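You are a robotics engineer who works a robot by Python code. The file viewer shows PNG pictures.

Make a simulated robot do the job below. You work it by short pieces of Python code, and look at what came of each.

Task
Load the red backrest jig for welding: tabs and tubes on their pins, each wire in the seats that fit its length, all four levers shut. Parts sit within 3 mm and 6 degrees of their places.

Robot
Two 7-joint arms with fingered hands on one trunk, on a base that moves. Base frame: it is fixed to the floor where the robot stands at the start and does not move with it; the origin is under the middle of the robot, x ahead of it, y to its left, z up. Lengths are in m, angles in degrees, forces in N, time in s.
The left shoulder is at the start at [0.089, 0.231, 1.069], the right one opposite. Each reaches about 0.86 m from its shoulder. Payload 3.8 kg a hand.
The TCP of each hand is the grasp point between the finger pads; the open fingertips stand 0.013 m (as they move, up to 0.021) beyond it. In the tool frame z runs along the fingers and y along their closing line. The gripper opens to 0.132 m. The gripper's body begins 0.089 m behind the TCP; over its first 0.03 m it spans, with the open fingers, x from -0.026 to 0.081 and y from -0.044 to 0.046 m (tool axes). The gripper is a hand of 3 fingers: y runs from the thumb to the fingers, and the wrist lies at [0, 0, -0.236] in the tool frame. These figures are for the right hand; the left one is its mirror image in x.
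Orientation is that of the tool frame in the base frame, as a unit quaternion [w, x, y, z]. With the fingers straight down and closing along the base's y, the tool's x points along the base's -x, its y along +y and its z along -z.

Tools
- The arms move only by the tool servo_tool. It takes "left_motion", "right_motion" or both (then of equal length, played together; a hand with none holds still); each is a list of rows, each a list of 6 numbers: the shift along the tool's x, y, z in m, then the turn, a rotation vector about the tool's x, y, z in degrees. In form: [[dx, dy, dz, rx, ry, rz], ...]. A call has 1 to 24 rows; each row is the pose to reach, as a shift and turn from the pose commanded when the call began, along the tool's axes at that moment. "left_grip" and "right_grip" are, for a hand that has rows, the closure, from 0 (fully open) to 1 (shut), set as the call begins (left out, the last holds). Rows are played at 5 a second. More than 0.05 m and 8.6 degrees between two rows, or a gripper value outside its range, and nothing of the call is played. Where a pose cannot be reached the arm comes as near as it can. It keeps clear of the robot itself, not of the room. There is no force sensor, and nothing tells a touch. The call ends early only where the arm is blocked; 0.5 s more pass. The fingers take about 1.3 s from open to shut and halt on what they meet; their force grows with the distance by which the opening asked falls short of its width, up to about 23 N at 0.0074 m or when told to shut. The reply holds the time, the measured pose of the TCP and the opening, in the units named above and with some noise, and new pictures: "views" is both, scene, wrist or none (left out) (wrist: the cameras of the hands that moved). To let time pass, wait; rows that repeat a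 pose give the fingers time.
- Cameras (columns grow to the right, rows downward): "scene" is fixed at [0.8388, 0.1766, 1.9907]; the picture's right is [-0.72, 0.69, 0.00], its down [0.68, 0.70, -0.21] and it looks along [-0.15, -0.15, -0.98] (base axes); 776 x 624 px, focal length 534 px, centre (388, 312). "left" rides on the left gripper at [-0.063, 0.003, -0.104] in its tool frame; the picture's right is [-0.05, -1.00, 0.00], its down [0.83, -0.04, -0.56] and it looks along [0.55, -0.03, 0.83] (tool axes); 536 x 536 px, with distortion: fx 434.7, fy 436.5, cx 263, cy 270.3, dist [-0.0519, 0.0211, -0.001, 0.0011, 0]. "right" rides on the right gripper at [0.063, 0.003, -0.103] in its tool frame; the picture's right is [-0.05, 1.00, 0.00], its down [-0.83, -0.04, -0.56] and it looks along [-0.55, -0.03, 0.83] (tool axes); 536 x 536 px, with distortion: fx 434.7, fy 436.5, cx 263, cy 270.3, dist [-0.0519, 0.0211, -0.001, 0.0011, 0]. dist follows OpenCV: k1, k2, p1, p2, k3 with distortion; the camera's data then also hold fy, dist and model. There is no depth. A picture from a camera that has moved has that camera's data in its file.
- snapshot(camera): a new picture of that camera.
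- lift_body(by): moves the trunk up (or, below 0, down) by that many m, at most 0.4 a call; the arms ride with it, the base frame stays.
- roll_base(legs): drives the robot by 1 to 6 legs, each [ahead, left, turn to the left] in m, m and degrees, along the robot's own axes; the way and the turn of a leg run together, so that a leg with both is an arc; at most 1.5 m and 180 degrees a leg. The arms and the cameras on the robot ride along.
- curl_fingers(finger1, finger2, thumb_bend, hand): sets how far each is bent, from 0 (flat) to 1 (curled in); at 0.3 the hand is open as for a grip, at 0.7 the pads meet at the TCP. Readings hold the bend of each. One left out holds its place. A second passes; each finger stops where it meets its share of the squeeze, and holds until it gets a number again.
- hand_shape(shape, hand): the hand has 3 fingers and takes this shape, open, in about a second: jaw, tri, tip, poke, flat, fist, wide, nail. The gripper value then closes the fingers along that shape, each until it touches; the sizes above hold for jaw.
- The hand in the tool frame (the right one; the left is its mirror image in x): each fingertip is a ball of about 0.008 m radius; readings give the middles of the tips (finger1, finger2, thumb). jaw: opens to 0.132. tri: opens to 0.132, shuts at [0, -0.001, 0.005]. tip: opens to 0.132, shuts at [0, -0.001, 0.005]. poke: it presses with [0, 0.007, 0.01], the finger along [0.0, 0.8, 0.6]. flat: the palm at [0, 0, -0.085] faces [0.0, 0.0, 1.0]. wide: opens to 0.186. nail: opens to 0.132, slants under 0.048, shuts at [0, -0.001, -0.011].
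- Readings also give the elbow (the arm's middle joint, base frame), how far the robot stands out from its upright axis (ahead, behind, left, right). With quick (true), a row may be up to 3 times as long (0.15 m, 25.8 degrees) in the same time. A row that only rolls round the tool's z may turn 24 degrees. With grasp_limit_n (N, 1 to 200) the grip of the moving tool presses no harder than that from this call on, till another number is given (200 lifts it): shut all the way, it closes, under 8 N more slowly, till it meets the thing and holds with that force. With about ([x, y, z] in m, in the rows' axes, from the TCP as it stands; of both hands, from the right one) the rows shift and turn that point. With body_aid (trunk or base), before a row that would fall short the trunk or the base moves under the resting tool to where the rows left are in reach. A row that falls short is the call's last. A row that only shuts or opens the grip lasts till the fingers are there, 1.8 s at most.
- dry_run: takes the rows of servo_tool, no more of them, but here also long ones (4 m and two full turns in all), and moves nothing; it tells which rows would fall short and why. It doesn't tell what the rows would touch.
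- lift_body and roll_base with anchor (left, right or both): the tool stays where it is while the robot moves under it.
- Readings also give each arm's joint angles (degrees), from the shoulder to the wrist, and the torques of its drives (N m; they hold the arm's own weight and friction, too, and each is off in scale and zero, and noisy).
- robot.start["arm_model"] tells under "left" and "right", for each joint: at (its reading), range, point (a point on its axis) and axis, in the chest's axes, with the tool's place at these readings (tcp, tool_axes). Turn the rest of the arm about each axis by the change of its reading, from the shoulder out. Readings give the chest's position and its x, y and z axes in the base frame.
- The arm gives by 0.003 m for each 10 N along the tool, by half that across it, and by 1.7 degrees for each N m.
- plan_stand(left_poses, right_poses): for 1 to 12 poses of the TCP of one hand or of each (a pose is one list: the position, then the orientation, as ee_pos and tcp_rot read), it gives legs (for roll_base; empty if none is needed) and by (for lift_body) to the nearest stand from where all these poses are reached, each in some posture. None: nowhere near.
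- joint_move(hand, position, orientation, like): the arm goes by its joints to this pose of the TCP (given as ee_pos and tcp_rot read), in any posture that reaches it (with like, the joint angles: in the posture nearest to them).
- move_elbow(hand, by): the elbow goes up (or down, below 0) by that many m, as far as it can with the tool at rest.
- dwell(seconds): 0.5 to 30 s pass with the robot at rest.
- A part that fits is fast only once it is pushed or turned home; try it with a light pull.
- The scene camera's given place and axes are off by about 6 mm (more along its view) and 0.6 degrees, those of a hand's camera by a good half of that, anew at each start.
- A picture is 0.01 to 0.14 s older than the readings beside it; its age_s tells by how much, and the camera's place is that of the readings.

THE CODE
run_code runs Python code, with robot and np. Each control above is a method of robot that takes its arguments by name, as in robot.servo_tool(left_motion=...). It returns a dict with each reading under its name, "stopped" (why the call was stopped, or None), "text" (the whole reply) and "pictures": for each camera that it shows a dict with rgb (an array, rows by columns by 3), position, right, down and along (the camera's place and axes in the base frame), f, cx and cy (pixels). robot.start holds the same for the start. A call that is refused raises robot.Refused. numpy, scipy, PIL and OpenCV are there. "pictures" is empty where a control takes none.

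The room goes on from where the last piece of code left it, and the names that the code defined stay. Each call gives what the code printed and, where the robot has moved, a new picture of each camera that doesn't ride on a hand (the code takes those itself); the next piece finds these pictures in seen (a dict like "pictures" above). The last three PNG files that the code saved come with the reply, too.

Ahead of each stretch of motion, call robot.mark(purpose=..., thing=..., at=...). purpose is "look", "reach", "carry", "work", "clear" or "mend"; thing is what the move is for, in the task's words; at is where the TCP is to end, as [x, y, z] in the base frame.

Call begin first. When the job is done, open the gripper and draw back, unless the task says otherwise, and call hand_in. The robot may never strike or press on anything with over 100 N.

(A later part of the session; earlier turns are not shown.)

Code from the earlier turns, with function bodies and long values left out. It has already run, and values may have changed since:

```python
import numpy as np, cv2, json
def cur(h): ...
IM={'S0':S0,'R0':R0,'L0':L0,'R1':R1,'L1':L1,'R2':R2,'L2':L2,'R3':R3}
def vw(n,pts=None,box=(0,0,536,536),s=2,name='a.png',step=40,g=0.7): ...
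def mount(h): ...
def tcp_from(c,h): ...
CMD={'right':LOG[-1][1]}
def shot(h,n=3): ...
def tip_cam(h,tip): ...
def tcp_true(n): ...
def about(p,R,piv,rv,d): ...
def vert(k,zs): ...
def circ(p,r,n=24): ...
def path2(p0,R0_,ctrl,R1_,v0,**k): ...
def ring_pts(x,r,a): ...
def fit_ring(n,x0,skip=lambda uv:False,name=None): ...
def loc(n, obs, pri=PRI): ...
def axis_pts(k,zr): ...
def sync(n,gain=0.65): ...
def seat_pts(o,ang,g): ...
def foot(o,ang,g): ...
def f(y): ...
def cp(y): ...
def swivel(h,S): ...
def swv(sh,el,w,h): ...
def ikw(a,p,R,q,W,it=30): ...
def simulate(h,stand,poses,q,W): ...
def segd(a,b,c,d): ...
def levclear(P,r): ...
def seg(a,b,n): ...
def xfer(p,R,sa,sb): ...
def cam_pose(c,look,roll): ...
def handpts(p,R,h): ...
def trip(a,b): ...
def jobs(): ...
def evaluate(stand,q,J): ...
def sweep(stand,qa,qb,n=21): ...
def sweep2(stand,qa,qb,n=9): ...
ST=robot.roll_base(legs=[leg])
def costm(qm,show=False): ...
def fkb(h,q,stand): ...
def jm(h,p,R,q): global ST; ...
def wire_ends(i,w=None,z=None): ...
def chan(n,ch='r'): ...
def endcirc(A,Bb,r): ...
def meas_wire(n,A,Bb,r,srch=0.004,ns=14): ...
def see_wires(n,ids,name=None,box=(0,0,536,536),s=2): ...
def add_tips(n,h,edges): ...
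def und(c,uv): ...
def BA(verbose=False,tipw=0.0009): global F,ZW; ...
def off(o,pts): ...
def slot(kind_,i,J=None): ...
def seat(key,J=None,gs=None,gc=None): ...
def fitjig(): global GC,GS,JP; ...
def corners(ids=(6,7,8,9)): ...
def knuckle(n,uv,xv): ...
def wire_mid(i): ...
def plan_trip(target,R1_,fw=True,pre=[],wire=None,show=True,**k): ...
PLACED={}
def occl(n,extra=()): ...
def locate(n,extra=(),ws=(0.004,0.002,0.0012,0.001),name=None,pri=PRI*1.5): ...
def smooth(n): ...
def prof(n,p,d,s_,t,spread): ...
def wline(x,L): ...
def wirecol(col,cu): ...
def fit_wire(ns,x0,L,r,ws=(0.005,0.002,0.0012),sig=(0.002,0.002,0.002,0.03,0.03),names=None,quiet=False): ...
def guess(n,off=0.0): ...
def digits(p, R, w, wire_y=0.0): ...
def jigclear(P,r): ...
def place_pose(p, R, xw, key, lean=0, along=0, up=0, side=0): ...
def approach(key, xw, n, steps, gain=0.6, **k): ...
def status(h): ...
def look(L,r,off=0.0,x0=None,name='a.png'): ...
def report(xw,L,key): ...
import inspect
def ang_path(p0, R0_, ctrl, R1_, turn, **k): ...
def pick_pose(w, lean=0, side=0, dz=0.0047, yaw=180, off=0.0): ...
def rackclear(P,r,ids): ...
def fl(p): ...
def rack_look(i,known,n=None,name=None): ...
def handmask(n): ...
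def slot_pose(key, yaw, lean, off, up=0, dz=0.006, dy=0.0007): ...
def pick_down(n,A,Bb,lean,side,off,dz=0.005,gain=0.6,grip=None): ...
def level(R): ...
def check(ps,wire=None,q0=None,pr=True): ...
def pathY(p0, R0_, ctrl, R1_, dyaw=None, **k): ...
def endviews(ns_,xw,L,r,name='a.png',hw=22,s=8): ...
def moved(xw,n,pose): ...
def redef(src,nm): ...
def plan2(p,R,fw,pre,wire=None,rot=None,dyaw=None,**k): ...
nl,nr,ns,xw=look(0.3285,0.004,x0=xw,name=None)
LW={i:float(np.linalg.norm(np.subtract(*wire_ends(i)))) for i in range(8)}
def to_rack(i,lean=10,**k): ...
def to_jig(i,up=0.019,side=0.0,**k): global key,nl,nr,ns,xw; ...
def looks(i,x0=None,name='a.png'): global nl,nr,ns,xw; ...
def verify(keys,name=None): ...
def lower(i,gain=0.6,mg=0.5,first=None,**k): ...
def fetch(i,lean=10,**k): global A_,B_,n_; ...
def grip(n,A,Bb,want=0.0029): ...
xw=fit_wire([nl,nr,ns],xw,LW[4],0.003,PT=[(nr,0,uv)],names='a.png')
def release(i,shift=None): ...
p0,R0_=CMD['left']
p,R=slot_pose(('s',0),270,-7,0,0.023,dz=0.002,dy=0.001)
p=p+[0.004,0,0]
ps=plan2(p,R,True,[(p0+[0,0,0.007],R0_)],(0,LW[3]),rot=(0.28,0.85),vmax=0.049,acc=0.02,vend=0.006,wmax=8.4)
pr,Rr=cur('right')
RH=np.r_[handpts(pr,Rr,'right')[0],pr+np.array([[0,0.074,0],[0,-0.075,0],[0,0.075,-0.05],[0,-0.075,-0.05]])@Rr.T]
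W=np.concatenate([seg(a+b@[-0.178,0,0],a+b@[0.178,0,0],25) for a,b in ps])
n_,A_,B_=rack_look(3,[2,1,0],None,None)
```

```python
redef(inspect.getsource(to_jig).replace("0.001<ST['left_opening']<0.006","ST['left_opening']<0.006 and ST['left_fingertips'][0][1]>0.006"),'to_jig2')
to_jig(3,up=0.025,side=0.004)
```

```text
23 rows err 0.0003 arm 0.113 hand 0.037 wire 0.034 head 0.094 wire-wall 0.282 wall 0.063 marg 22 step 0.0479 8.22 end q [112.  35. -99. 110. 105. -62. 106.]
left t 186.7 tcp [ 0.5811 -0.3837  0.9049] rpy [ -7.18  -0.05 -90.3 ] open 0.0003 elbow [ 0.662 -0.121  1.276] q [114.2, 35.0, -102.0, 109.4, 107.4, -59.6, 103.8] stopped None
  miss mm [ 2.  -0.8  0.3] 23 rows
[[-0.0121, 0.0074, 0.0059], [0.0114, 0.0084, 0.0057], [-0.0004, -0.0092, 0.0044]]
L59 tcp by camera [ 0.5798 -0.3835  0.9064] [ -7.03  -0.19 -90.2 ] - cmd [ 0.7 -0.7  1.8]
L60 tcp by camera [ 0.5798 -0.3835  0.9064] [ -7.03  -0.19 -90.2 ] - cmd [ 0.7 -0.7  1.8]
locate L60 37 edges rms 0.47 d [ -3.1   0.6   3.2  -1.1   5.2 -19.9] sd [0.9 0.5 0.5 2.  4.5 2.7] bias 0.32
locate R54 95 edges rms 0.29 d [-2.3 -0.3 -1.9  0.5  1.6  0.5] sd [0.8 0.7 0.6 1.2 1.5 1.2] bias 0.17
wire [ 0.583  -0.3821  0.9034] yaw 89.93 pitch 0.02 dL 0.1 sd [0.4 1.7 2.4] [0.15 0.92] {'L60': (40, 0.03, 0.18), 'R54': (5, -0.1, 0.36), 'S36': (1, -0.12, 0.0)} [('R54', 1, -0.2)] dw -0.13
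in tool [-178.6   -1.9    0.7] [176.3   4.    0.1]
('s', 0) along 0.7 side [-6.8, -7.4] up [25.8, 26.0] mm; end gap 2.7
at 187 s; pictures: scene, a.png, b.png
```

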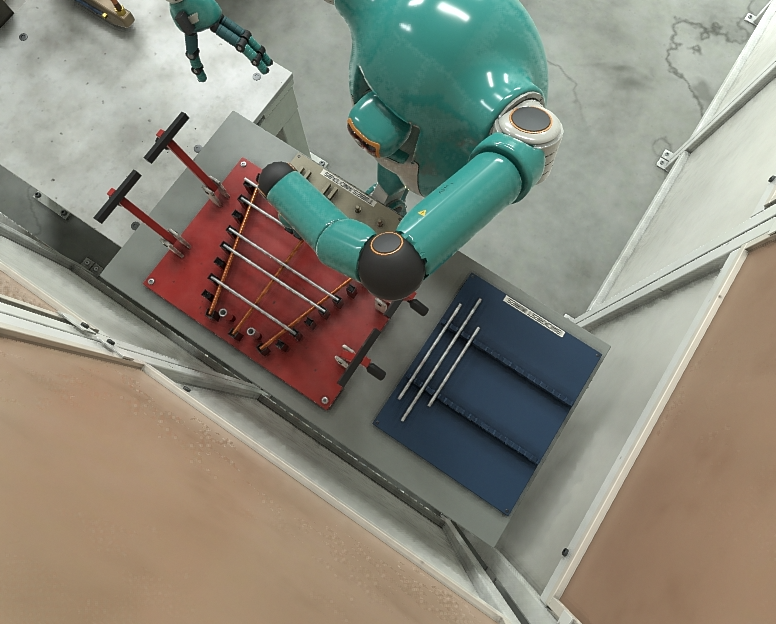

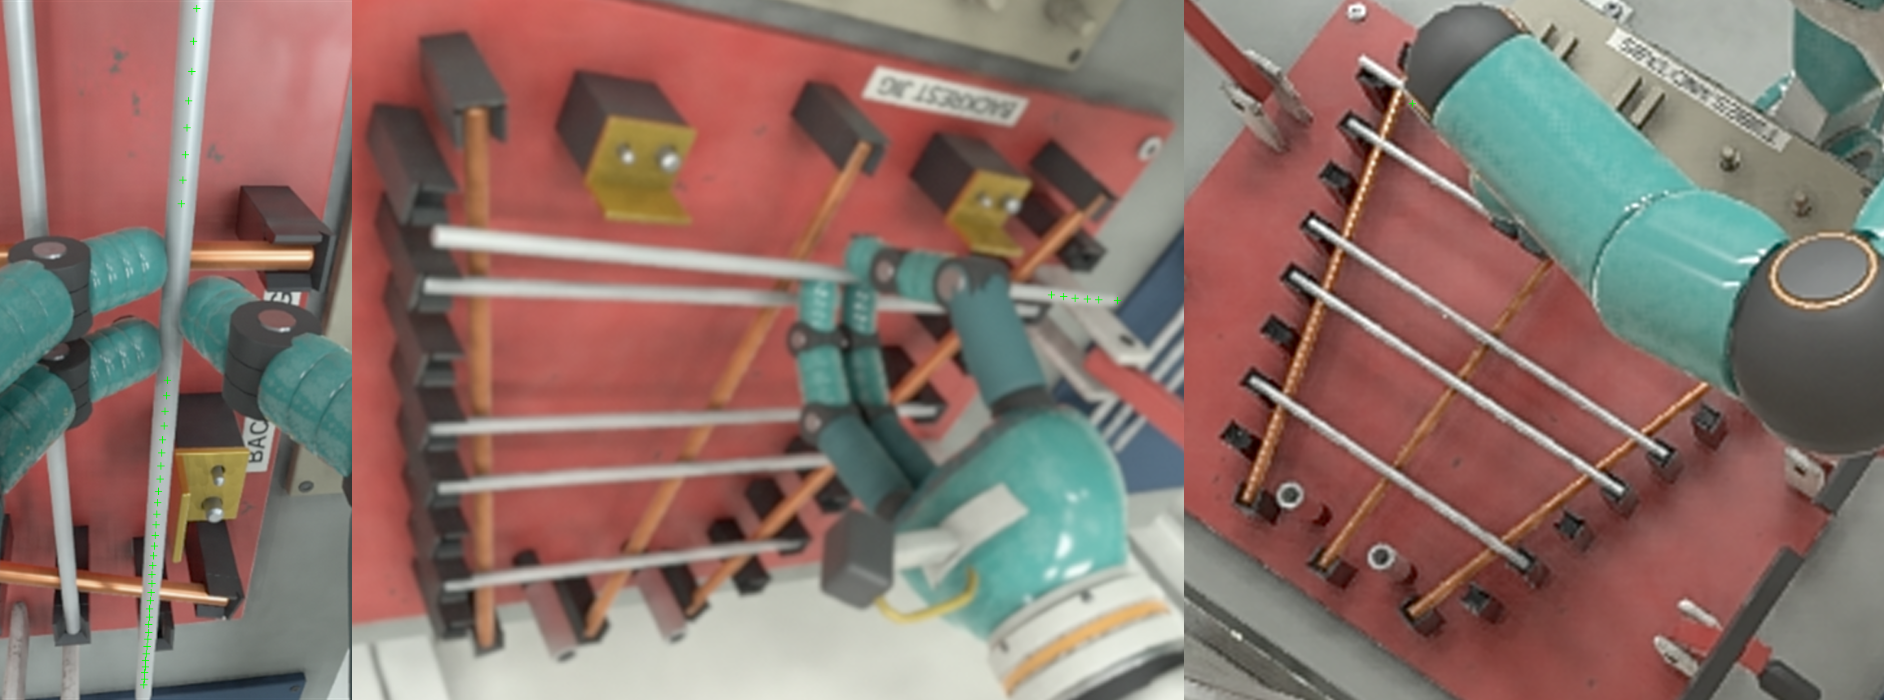

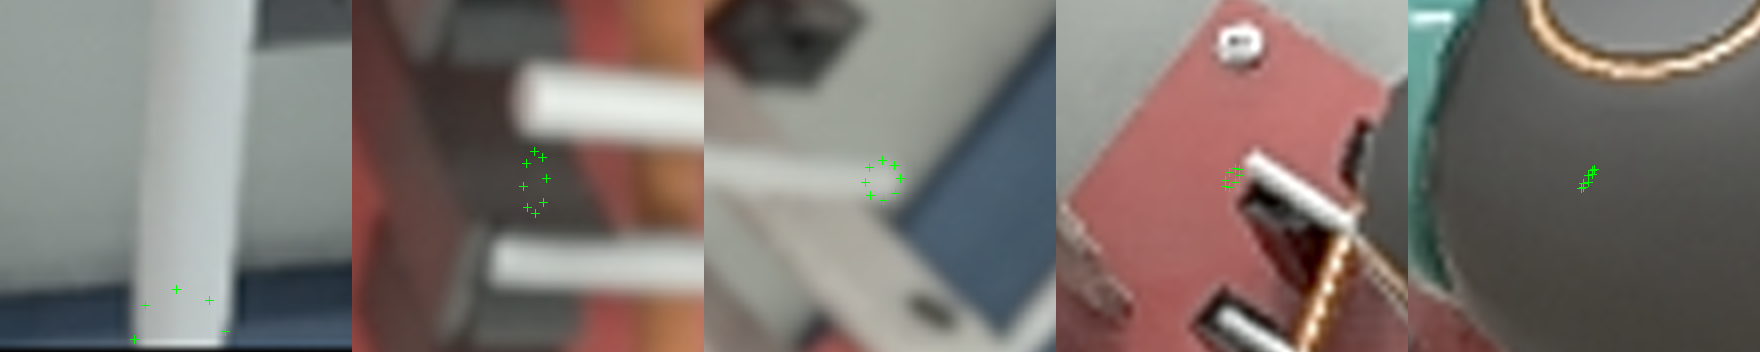

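```python
src=inspect.getsource(look).replace("locate(nl,[held]);locate(nr,[held],ws=(0.003,0.0012))","oth=[v for k_,v in PLACED.items()];DI[nl]=np.array([0.001,0.0006,0.0005,0,0,-0.0005]);DI[nr]=np.array([-0.0024,-0.0002,-0.0018,0.0005,0.0019,0.0007]);locate(nl,[held]+oth,ws=(0.003,0.0015,0.001));locate(nr,[held]+oth,ws=(0.002,0.0012))")
redef(src,'look2')
src=inspect.getsource(locate).replace("f=lambda y: np.r_[(((pb(corr(base,y[:6]),X)-Qs)*N).sum(1)-y[6])/0.8,y[:6]/pri,y[6]/0.5]","sl=lambda e: np.sign(e)*np.sqrt(np.log1p(e*e));f=lambda y: np.r_[sl((((pb(corr(base,y[:6]),X)-Qs)*N).sum(1)-y[6])/0.8),y[:6]/pri,y[6]/0.5]").replace(",loss='soft_l1',f_scale=1.0)",")")
redef(src,'locate2')
p,R=IM[nl]['tc'];d=R[:,0];x0=np.r_[p+R@[0,0.001,0.003],np.arctan2(d[1],d[0])-0.016,np.arcsin(d[2])]
looks(3,x0)
locate(nl,[(*wline(xw,LW[3]),0.003)]+list(PLACED.values()),ws=(0.0012,),name='c.png');
```

```text
L61 tcp by camera [ 0.5798 -0.3835  0.9064] [ -7.03  -0.19 -90.2 ] - cmd [ 0.7 -0.7  1.8]
locate L61 45 edges rms 0.54 d [ 0.9  0.4  0.9 -0.6 -0.7  0.2] sd [0.4 0.4 0.4 1.6 1.7 1.4] bias -0.2
locate R55 96 edges rms 0.33 d [-2.1 -0.3 -1.8  0.5  1.2  0.3] sd [0.6 0.6 0.5 1.2 1.2 1.1] bias 0.17
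wire [ 0.5793 -0.3831  0.9021] yaw 88.66 pitch 0.68 dL 0.2 sd [0.1 0.7 0.4] [0.05 0.18] {'L61': (39, 0.03, 0.19), 'R55': (20, -0.05, 0.12), 'S37': (3, -0.13, 0.04)} [('R55', 0, -0.1), ('R55', 1, -0.3), ('S37', 0, 0.3)] dw 0.0
in tool [-177.9   -2.2    6.8] [177.1   4.    0.8]
('s', 0) along -0.2 side [0.7, -7.7] up [22.5, 26.8] mm; end gap 2.7
locate L61 45 edges rms 0.59 d [ 0.9  0.4  1.  -0.6 -0.7  0.2] sd [0.4 0.4 0.4 1.6 1.7 1.4] bias -0.2
at 187 s; pictures: a.png, b.png, c.png
```

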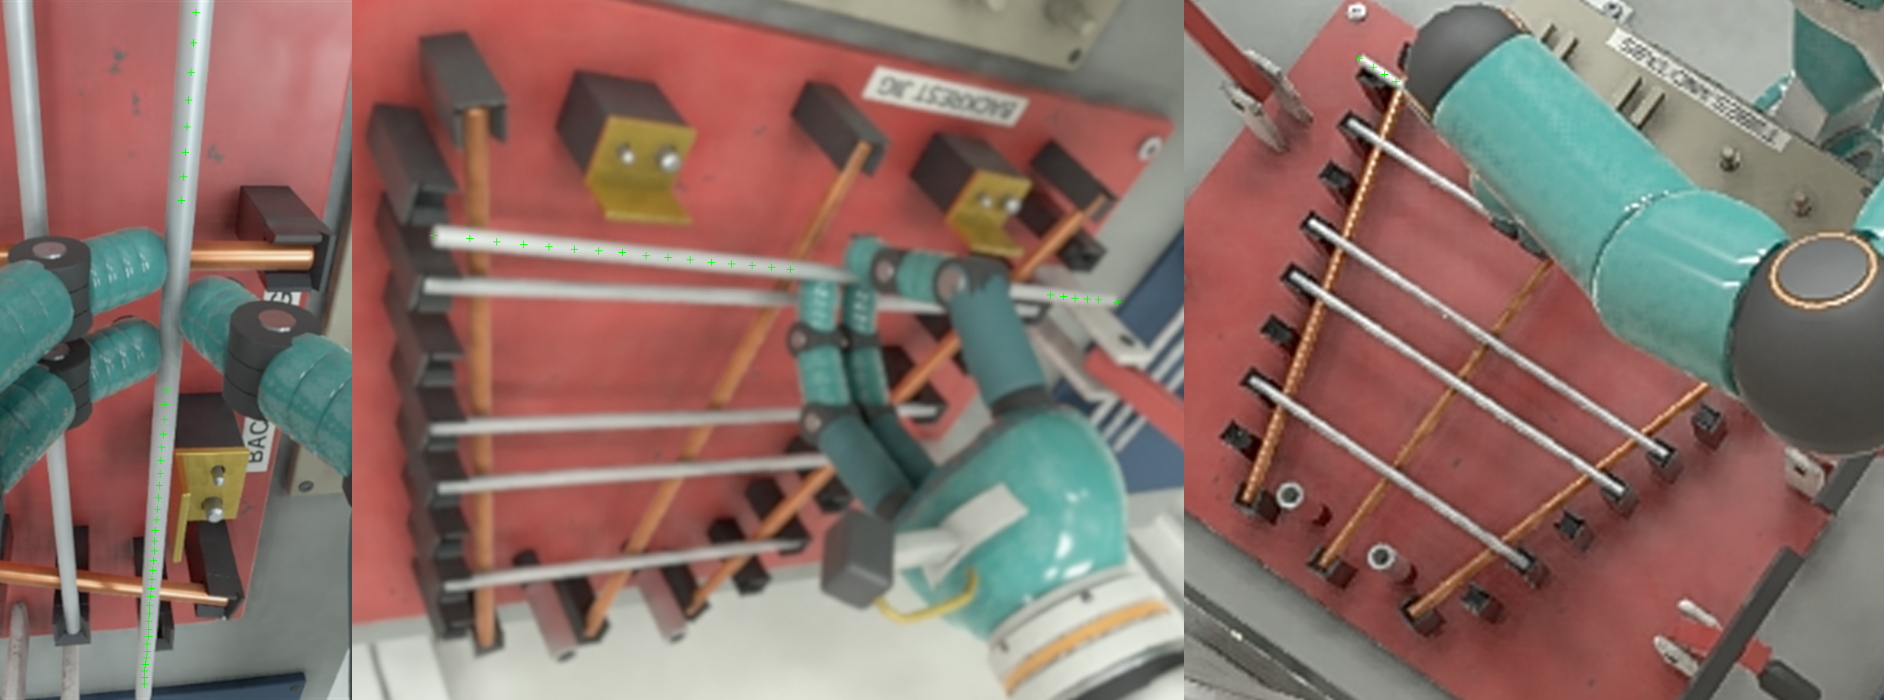

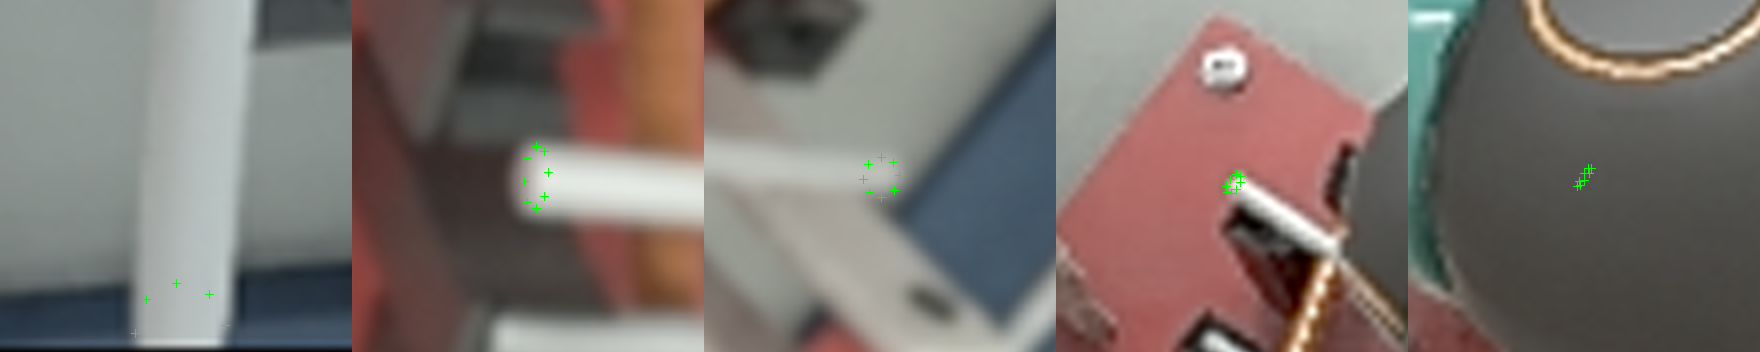

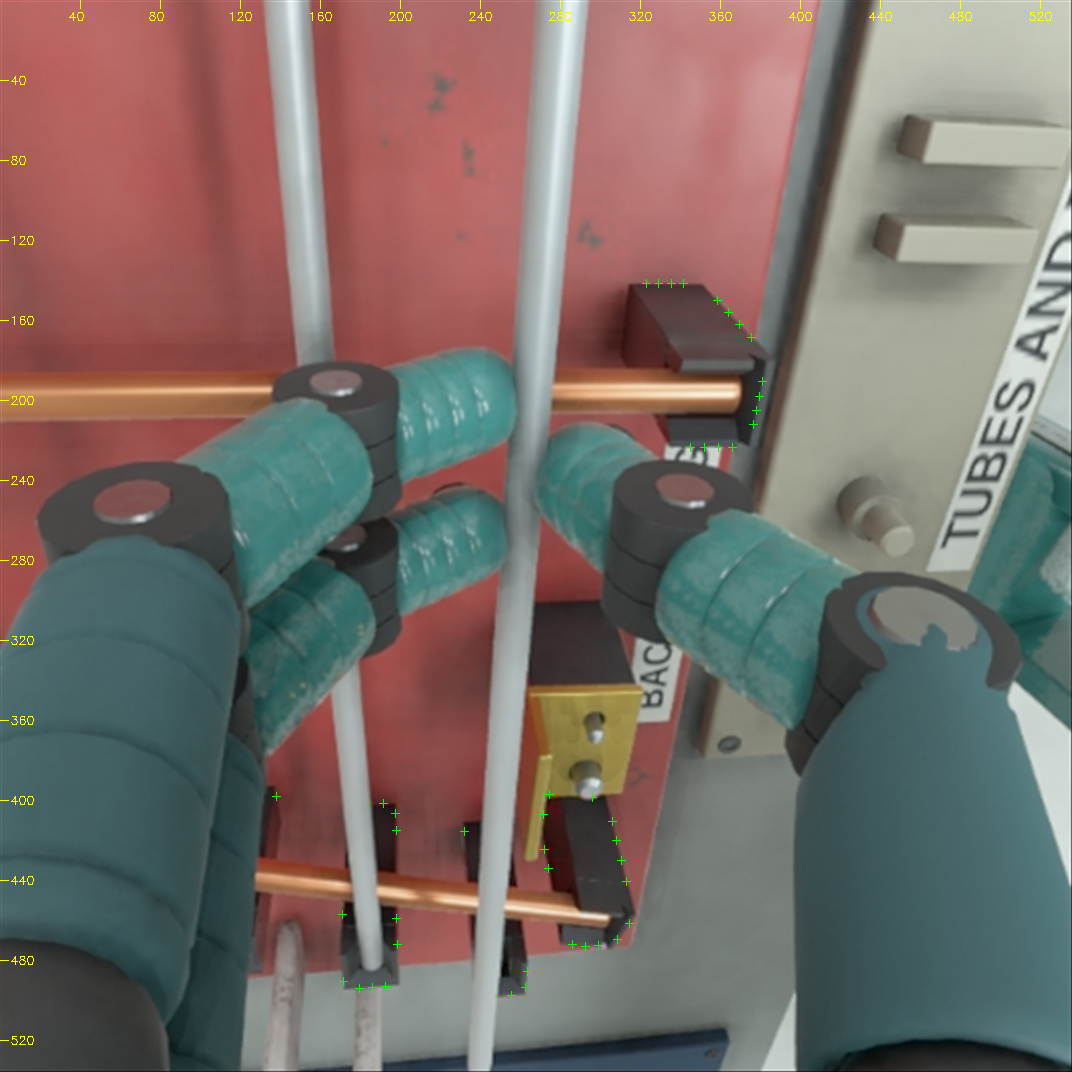

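```python
xw[3]-=np.radians(0.15)
lower(3,side=-0.0018)
```

```text
lag [-0.2  0.2  1.4] [-0.15  0.01 -0.24] move [ -1.7   0.2 -24.7] [-0.68 -0.    1.52]
up 0.0045 [(18.2, ('c', 1)), (7.3, ('c', 1)), (1.0, ('c', 1)), (0.5, ('c', 1))]
left t 187.5 tcp [ 0.5782 -0.3834  0.8873] rpy [ -7.11  -0.78 -88.79] open 0.0003 elbow [ 0.664 -0.124  1.268] q [112.5, 34.2, -103.2, 109.7, 104.7, -57.2, 106.4] stopped None
  miss mm [ 1.  -1.1  1.4] 4 rows
[[-0.0121, 0.0074, 0.0059], [0.0114, 0.0084, 0.0057], [-0.0004, -0.0092, 0.0044]]
L62 tcp by camera [ 0.5775 -0.3845  0.8868] [ -7.11  -0.91 -88.81] - cmd [ 0.3 -2.1  0.9]
locate L62 32 edges rms 0.44 d [ 1.9  1.1  0.7 -0.3 -0.2  1. ] sd [0.4 0.4 0.4 1.8 1.7 1.5] bias -0.02
locate R56 91 edges rms 0.23 d [-2.  -0.2 -1.9  0.5  1.1  0. ] sd [0.6 0.6 0.5 1.2 1.2 1.1] bias 0.15
wire [ 0.5761 -0.3835  0.8834] yaw 90.03 pitch -0.31 dL -0.2 sd [0.1 0.6 0.4] [0.05 0.19] {'L62': (39, -0.02, 0.15), 'R56': (22, 0.01, 0.35), 'S38': (5, -0.22, 0.25)} [('R56', 0, -0.0), ('R56', 1, 0.2), ('S38', 0, 0.2)] dw 0.08
in tool [-177.6   -2.2    5.8] [177.3   4.1   1.3]
('s', 0) along -0.6 side [-0.3, -0.3] up [6.9, 5.0] mm; end gap 2.7
at 188 s; pictures: scene, a.png, b.png
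```

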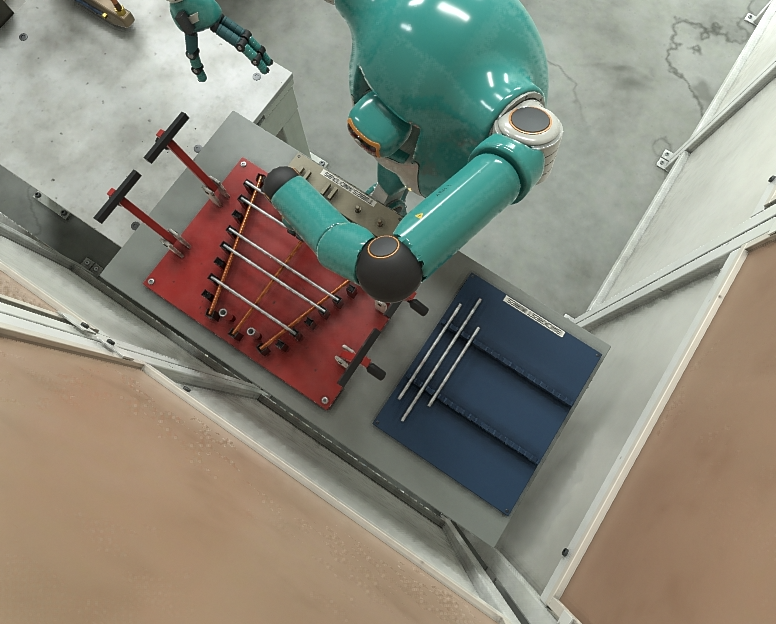

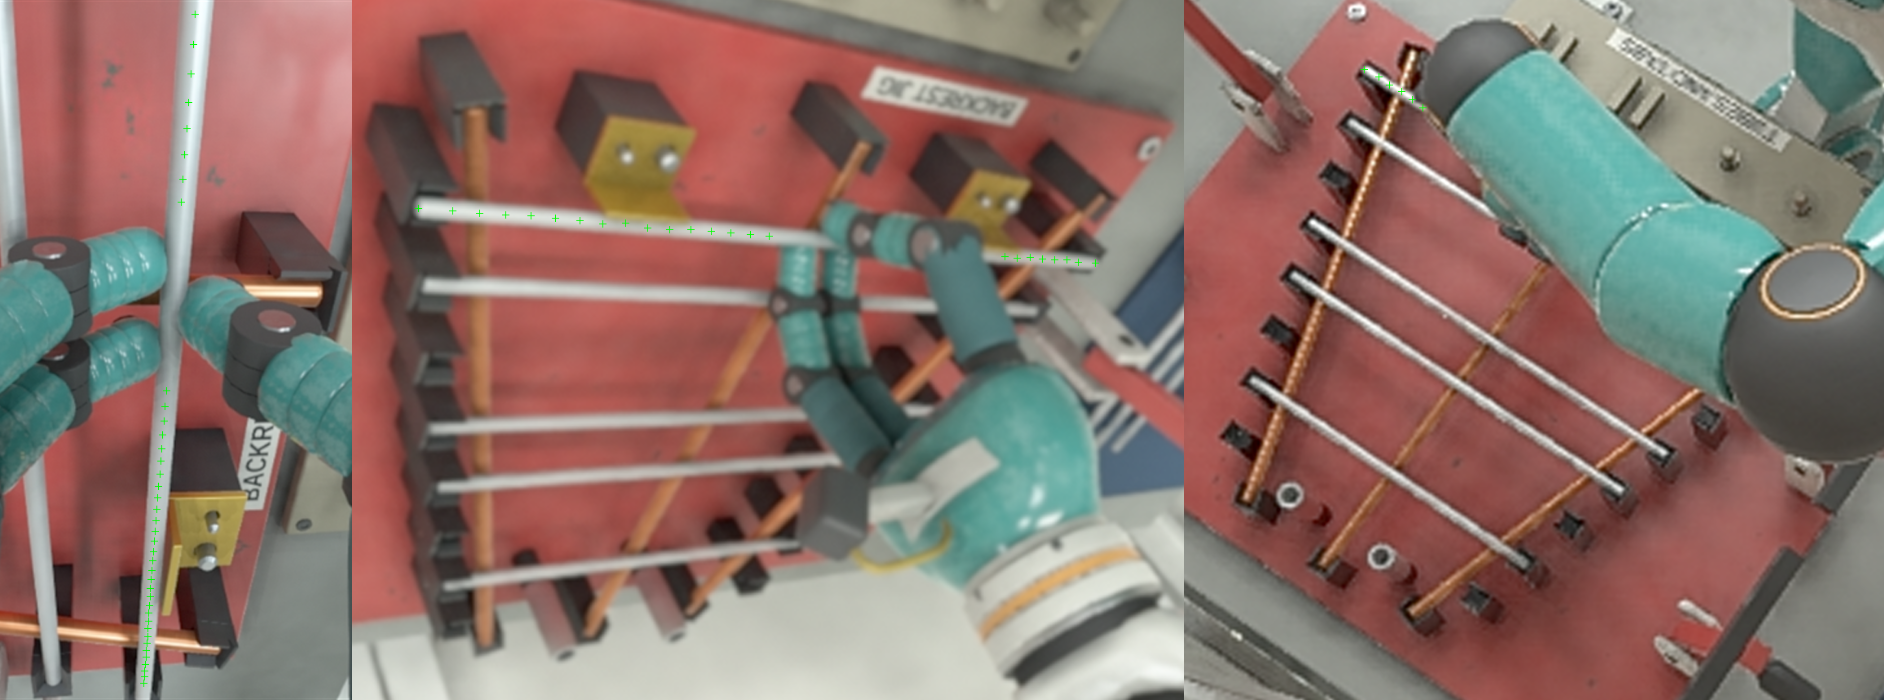

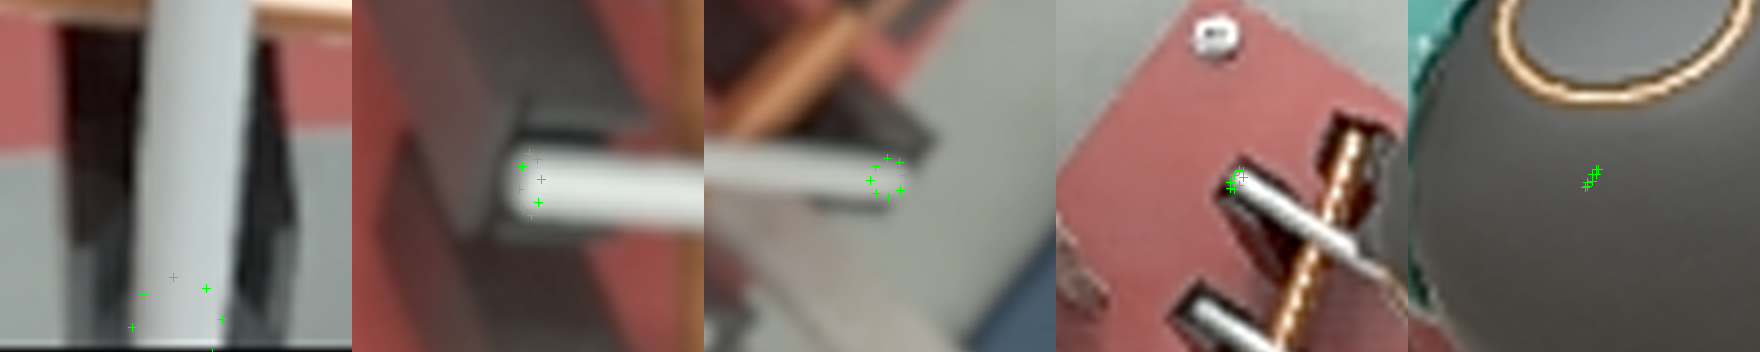

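```python
release(3)
```

```text
left t 188.9 tcp [ 0.5763 -0.3835  0.8849] rpy [ -7.11  -0.78 -88.79] open 0.0153 elbow [ 0.664 -0.127  1.263] q [112.4, 34.1, -103.3, 109.8, 104.5, -57.1, 106.6] stopped None
 tips [[-0.0115, 0.015, 0.0056], [0.0118, 0.0147, 0.0046], [0.0005, -0.018, 0.004]]
L63 tcp by camera [ 0.5756 -0.3831  0.886 ] [ -7.22  -0.93 -88.79] - cmd [-1.6 -0.7  0.1]
locate L63 33 edges rms 0.48 d [ 1.1  0.2  0.1 -0.  -0.8  1.5] sd [0.4 0.4 0.4 1.8 1.7 1.5] bias 0.11
locate R57 93 edges rms 0.24 d [-2.  -0.2 -1.7  0.5  1.   0.3] sd [0.6 0.6 0.5 1.2 1.2 1.1] bias 0.16
wire [ 0.5757 -0.3831  0.8779] yaw 90.09 pitch -0.31 dL 0.1 sd [0.1 0.6 0.4] [0.06 0.15] {'L63': (47, -0.01, 0.38), 'R57': (22, -0.11, 0.51), 'S39': (5, -0.5, 0.18)} [('L63', 1, 0.1), ('R57', 0, 0.0), ('R57', 1, -0.6), ('S39', 0, -0.2)] dw 0.02
in tool [-177.5   -0.7   10.3] [177.4   5.1   5.7]
('s', 0) along -0.3 side [-0.0, 0.3] up [1.4, -0.6] mm; end gap 2.7
at 189 s; pictures: scene, a.png, b.png
```

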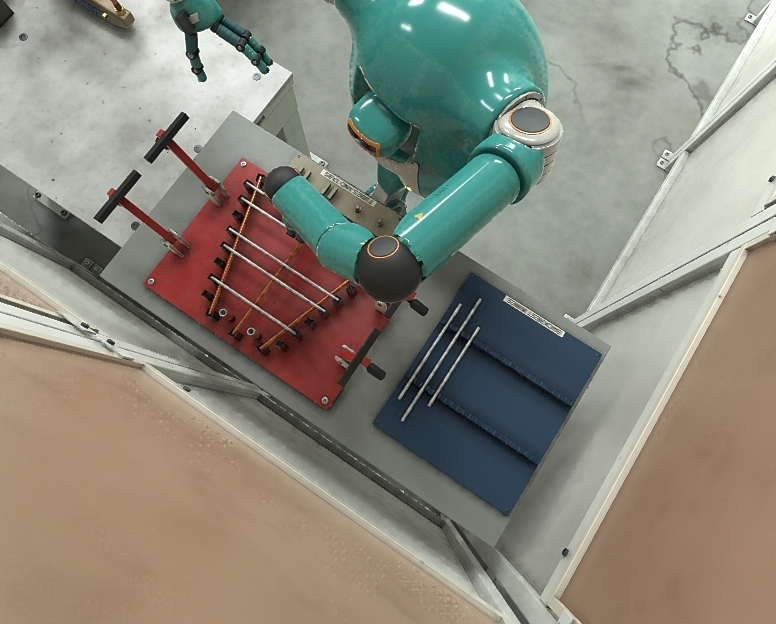

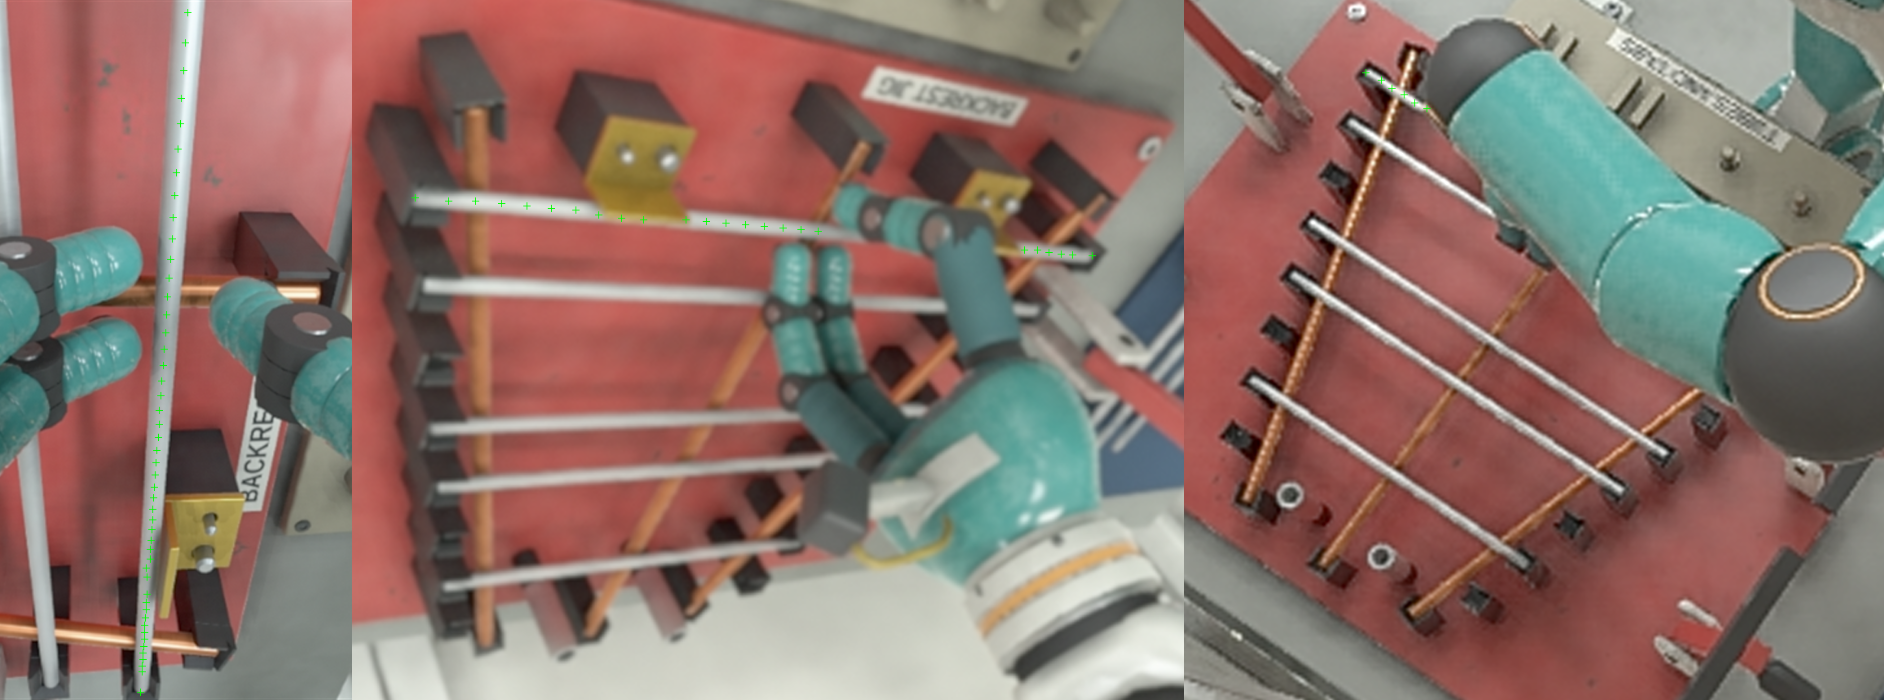

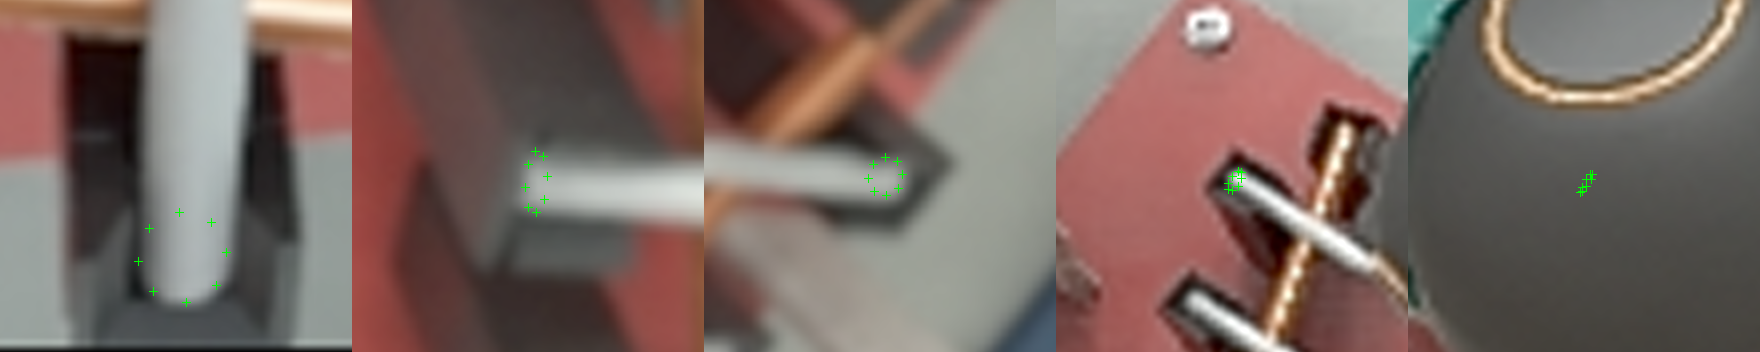

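```python
fetch(2)
print(ST['left_fingertips'])
```

```text
21 rows err 0.0003 arm 0.115 hand 0.036 wire 1 head 1 wire-wall 1 wall 0.064 marg 20 step 0.0481 8.25 end q [  92.  112. -111.  123.  100.  -51.  -54.]
left t 193.6 tcp [0.6611 0.045  0.8773] rpy [ 10.15  -0.06 179.83] open 0.0117 elbow [0.453 0.23  1.271] q [89.7, 112.0, -108.3, 122.4, 101.0, -51.0, -54.7] stopped None
  miss mm [ 0.  -0.2  2.1] 21 rows
L64 tcp by camera [0.6609 0.0451 0.8767] [ 10.06  -0.13 179.89] - cmd [-0.2 -0.   1.5]
L64 cam d [ 0.7  0.4 -0.  -0.2  0.   0.3] wire d [ 0.1 -0.  -0.2] others [-0.1  0.   0.   0.   0.   0. ] {2: (24, 0.14), 1: (24, 0.39)} [0.1]
 wire in tool [-99.2   1.   25. ] [98.7  0.4 24.5]
lag [0.1 0.7 1.6] move [ -0.3  -3.7 -21.5] [ 0.05 -0.1   0.2 ]
left t 194.8 tcp [0.6608 0.0403 0.8546] rpy [ 10.03  -0.16 179.82] open 0.0117 elbow [0.466 0.225 1.266] q [87.4, 109.2, -109.6, 121.6, 99.0, -47.2, -53.1] stopped None
  miss mm [-0.1 -1.8 -0.7] 4 rows
L65 tcp by camera [0.6609 0.041  0.8555] [ 10.12  -0.18 179.93] - cmd [ 0.1 -1.1  0.2]
L65 cam d [ 1.2  0.7 -0.1 -0.4 -0.1  0.6] wire d [ 0.1  0.1 -0.4] others [-0.2  0.1  0.   0.   0.   0. ] {2: (22, 0.18), 1: (23, 0.43)} [0.1]
 wire in tool [-99.7   1.1   3.7] [98.2  0.5  3.1]
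[[-0.0126, 0.0135, 0.0045], [0.0118, 0.0147, 0.0046], [-0.0004, -0.0159, 0.0051]]
at 195 s; pictures: scene, a.png
```

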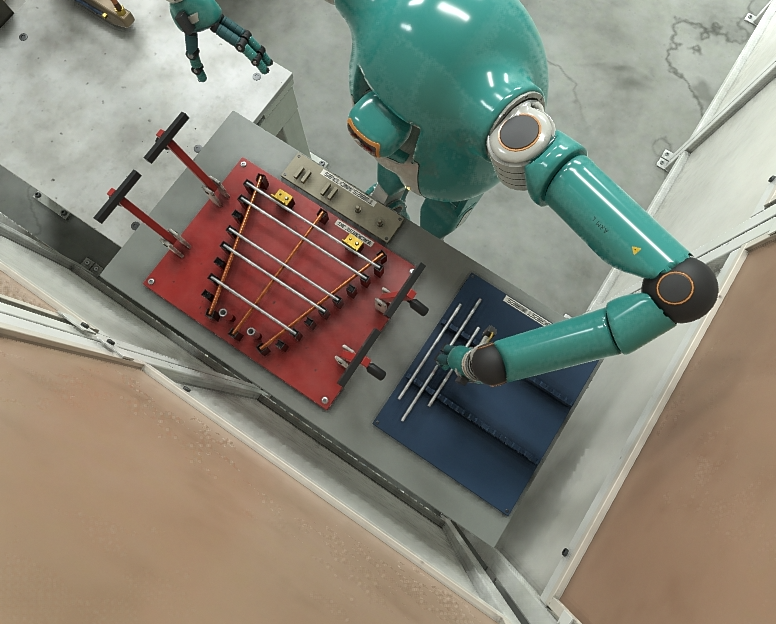

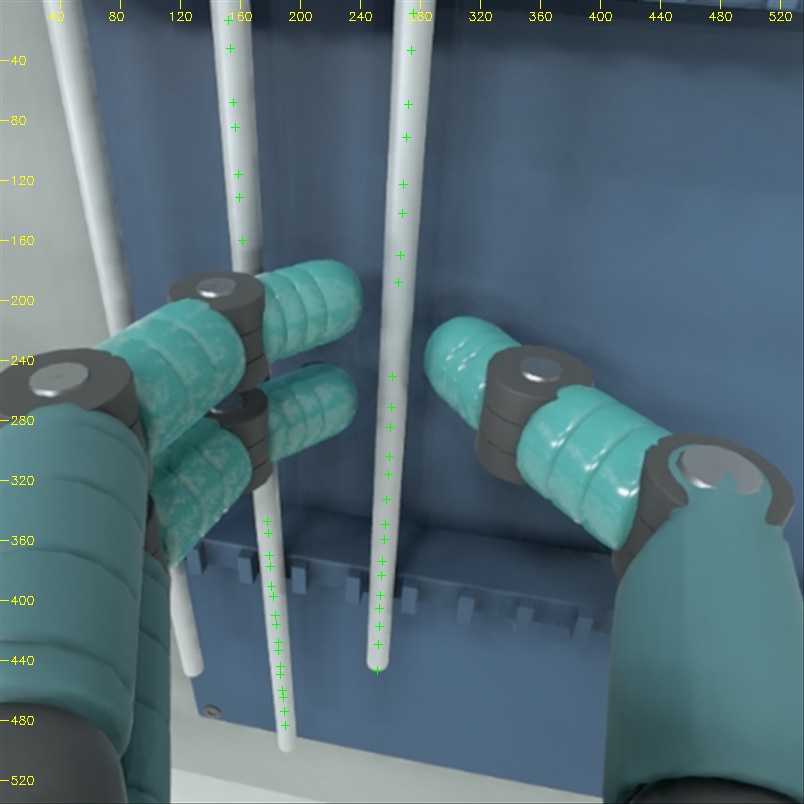

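```python
grip(n_,A_,B_,0.003)
to_jig(2,up=0.028,side=-0.005)
```

```text
left t 196.0 tcp [0.6607 0.0403 0.8546] rpy [ 10.15  -0.06 179.83] open 0.0009 elbow [0.466 0.225 1.266] q [87.4, 109.2, -109.6, 121.7, 99.0, -47.1, -53.1] stopped None
 tips [[-0.0118, 0.0091, 0.0054], [0.0117, 0.0098, 0.0046], [0.0004, -0.0093, 0.0041]]
[[-0.0118, 0.0091, 0.0054], [0.0117, 0.0098, 0.0046], [0.0004, -0.0093, 0.0041]] 0.0009
23 rows err 0.0003 arm 0.072 hand 0.036 wire 0.039 head 0.199 wire-wall 0.312 wall 0.065 marg 20 step 0.0471 8.09 end q [103.  27. -95.  51. 113. -80.  56.]
left t 201.1 tcp [ 0.8208 -0.3845  0.908 ] rpy [ -6.91   0.18 -90.06] open 0.001 elbow [ 0.671 -0.157  1.204] q [103.6, 26.3, -96.5, 49.7, 114.6, -80.1, 55.8] stopped None
  miss mm [-0.7 -1.8  0.4] 23 rows
[[-0.0118, 0.0091, 0.0054], [0.0117, 0.0098, 0.0046], [0.0004, -0.0093, 0.0041]]
L66 tcp by camera [ 0.8214 -0.3842  0.9073] [ -6.92   0.24 -89.93] - cmd [-0.2 -1.4 -0.3]
L67 tcp by camera [ 0.8214 -0.3842  0.9073] [ -6.92   0.24 -89.93] - cmd [-0.2 -1.4 -0.3]
locate L67 28 edges rms 0.29 d [ 1.7  0.8  0.8 -0.3  0.5  0.2] sd [0.5 0.5 0.8 1.8 1.8 1.8] bias -0.09
locate R58 108 edges rms 0.28 d [-2.  -0.2 -1.9  0.3  1.1  0.1] sd [0.6 0.6 0.5 1.2 1.1 1.1] bias 0.2
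wire [ 0.8212 -0.3827  0.905 ] yaw 89.48 pitch -0.57 dL -1.1 sd [0.1 1.2 0.4] [0.08 0.37] {'L67': (43, 0.04, 0.14), 'R58': (24, 0.27, 0.37), 'S40': (13, -0.54, 0.17)} [('L67', 1, 0.3), ('R58', 0, 0.5), ('S40', 1, -0.9)] dw 0.07
in tool [-98.5   0.7   0.7] [99.4  3.1  3.3]
('s', 7) along 0.1 side [7.1, 5.2] up [28.5, 26.5] mm; end gap 2.1
at 201 s; pictures: scene, a.png, b.png
```

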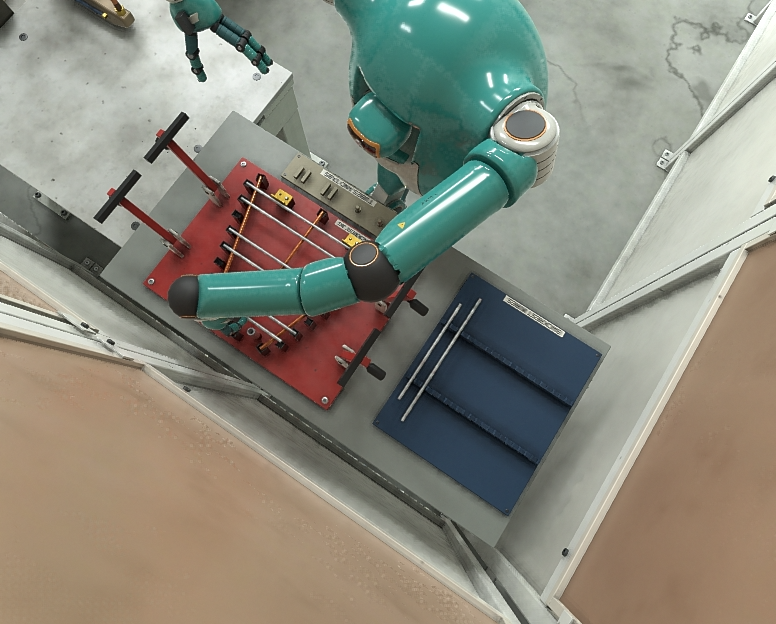

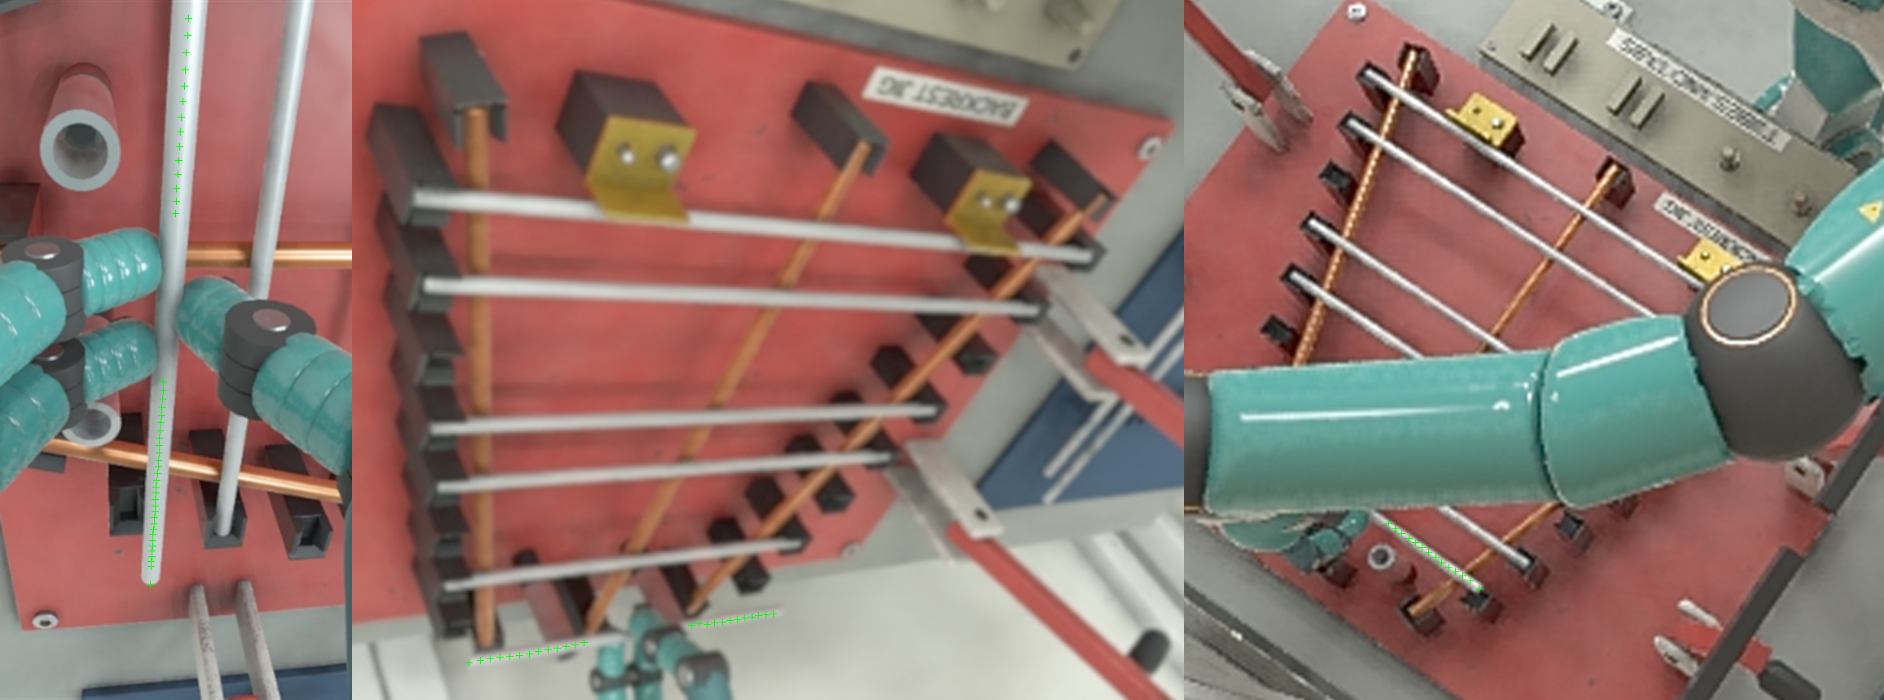

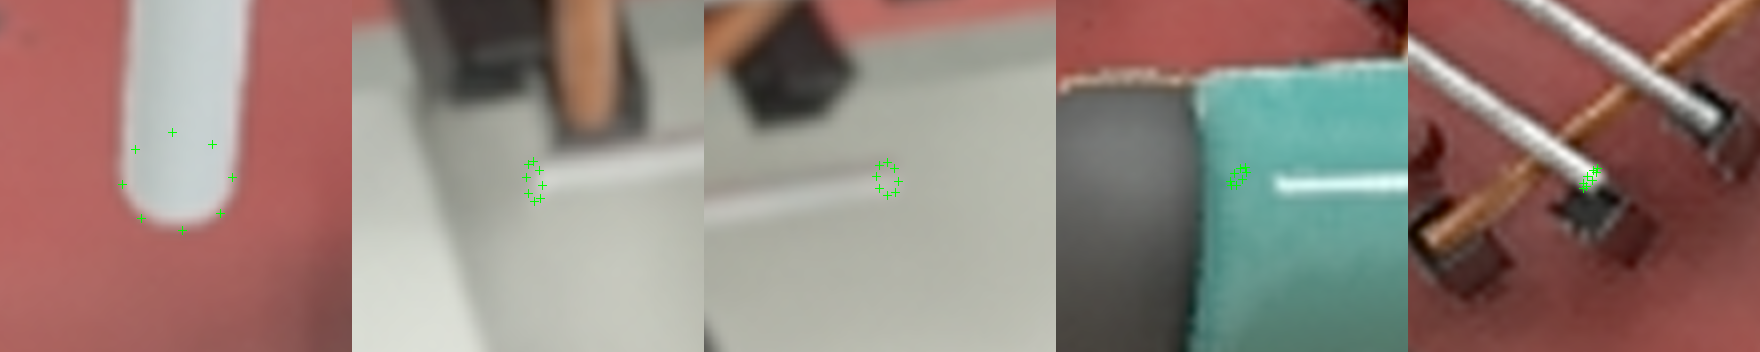

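```python
lower(2,side=0.0012)
```

```text
lag [-2.1 -0.4 -0.3] [ 0.27 -0.05  0.07] move [  4.9  -0.1 -27.5] [0.57 0.   0.55]
up 0.0065 [(8.1, 'pinR'), (6.9, 'pinR'), (1.4, ('c', 1)), (0.9, ('c', 1))]
left t 202.0 tcp [ 0.8253 -0.3831  0.8872] rpy [ -6.84   0.86 -89.53] open 0.0011 elbow [ 0.666 -0.163  1.189] q [101.6, 23.8, -96.6, 45.6, 113.6, -79.9, 54.6] stopped None
  miss mm [0.9 0.1 0.9] 4 rows
[[-0.0118, 0.0091, 0.0054], [0.0117, 0.0098, 0.0046], [0.0004, -0.0093, 0.0041]]
L68 tcp by camera [ 0.824  -0.3828  0.887 ] [ -6.82   0.94 -89.37] - cmd [-0.4  0.4  0.7]
locate L68 30 edges rms 0.34 d [ 0.2  0.1 -0.1 -0.6  0.1  0.7] sd [0.4 0.4 0.3 1.7 1.8 1.6] bias -0.05
locate R59 107 edges rms 0.27 d [-2.1 -0.1 -1.9  0.4  1.5  0.1] sd [0.6 0.6 0.5 1.2 1.2 1.1] bias 0.2
wire [ 0.8256 -0.3824  0.8852] yaw 90.0 pitch -0.04 dL -0.1 sd [0.1 0.7 0.4] [0.07 0.28] {'L68': (44, 0.03, 0.17), 'R59': (24, 0.15, 0.29), 'S41': (13, -0.57, 0.24)} [('L68', 1, 0.1), ('R59', 0, 0.1), ('S41', 1, -0.6)] dw 0.05
in tool [-98.7   0.7   0.1] [99.2  3.2  3.3]
('s', 7) along 0.3 side [1.8, 1.7] up [7.8, 7.7] mm; end gap 2.1
at 202 s; pictures: scene, a.png, b.png
```

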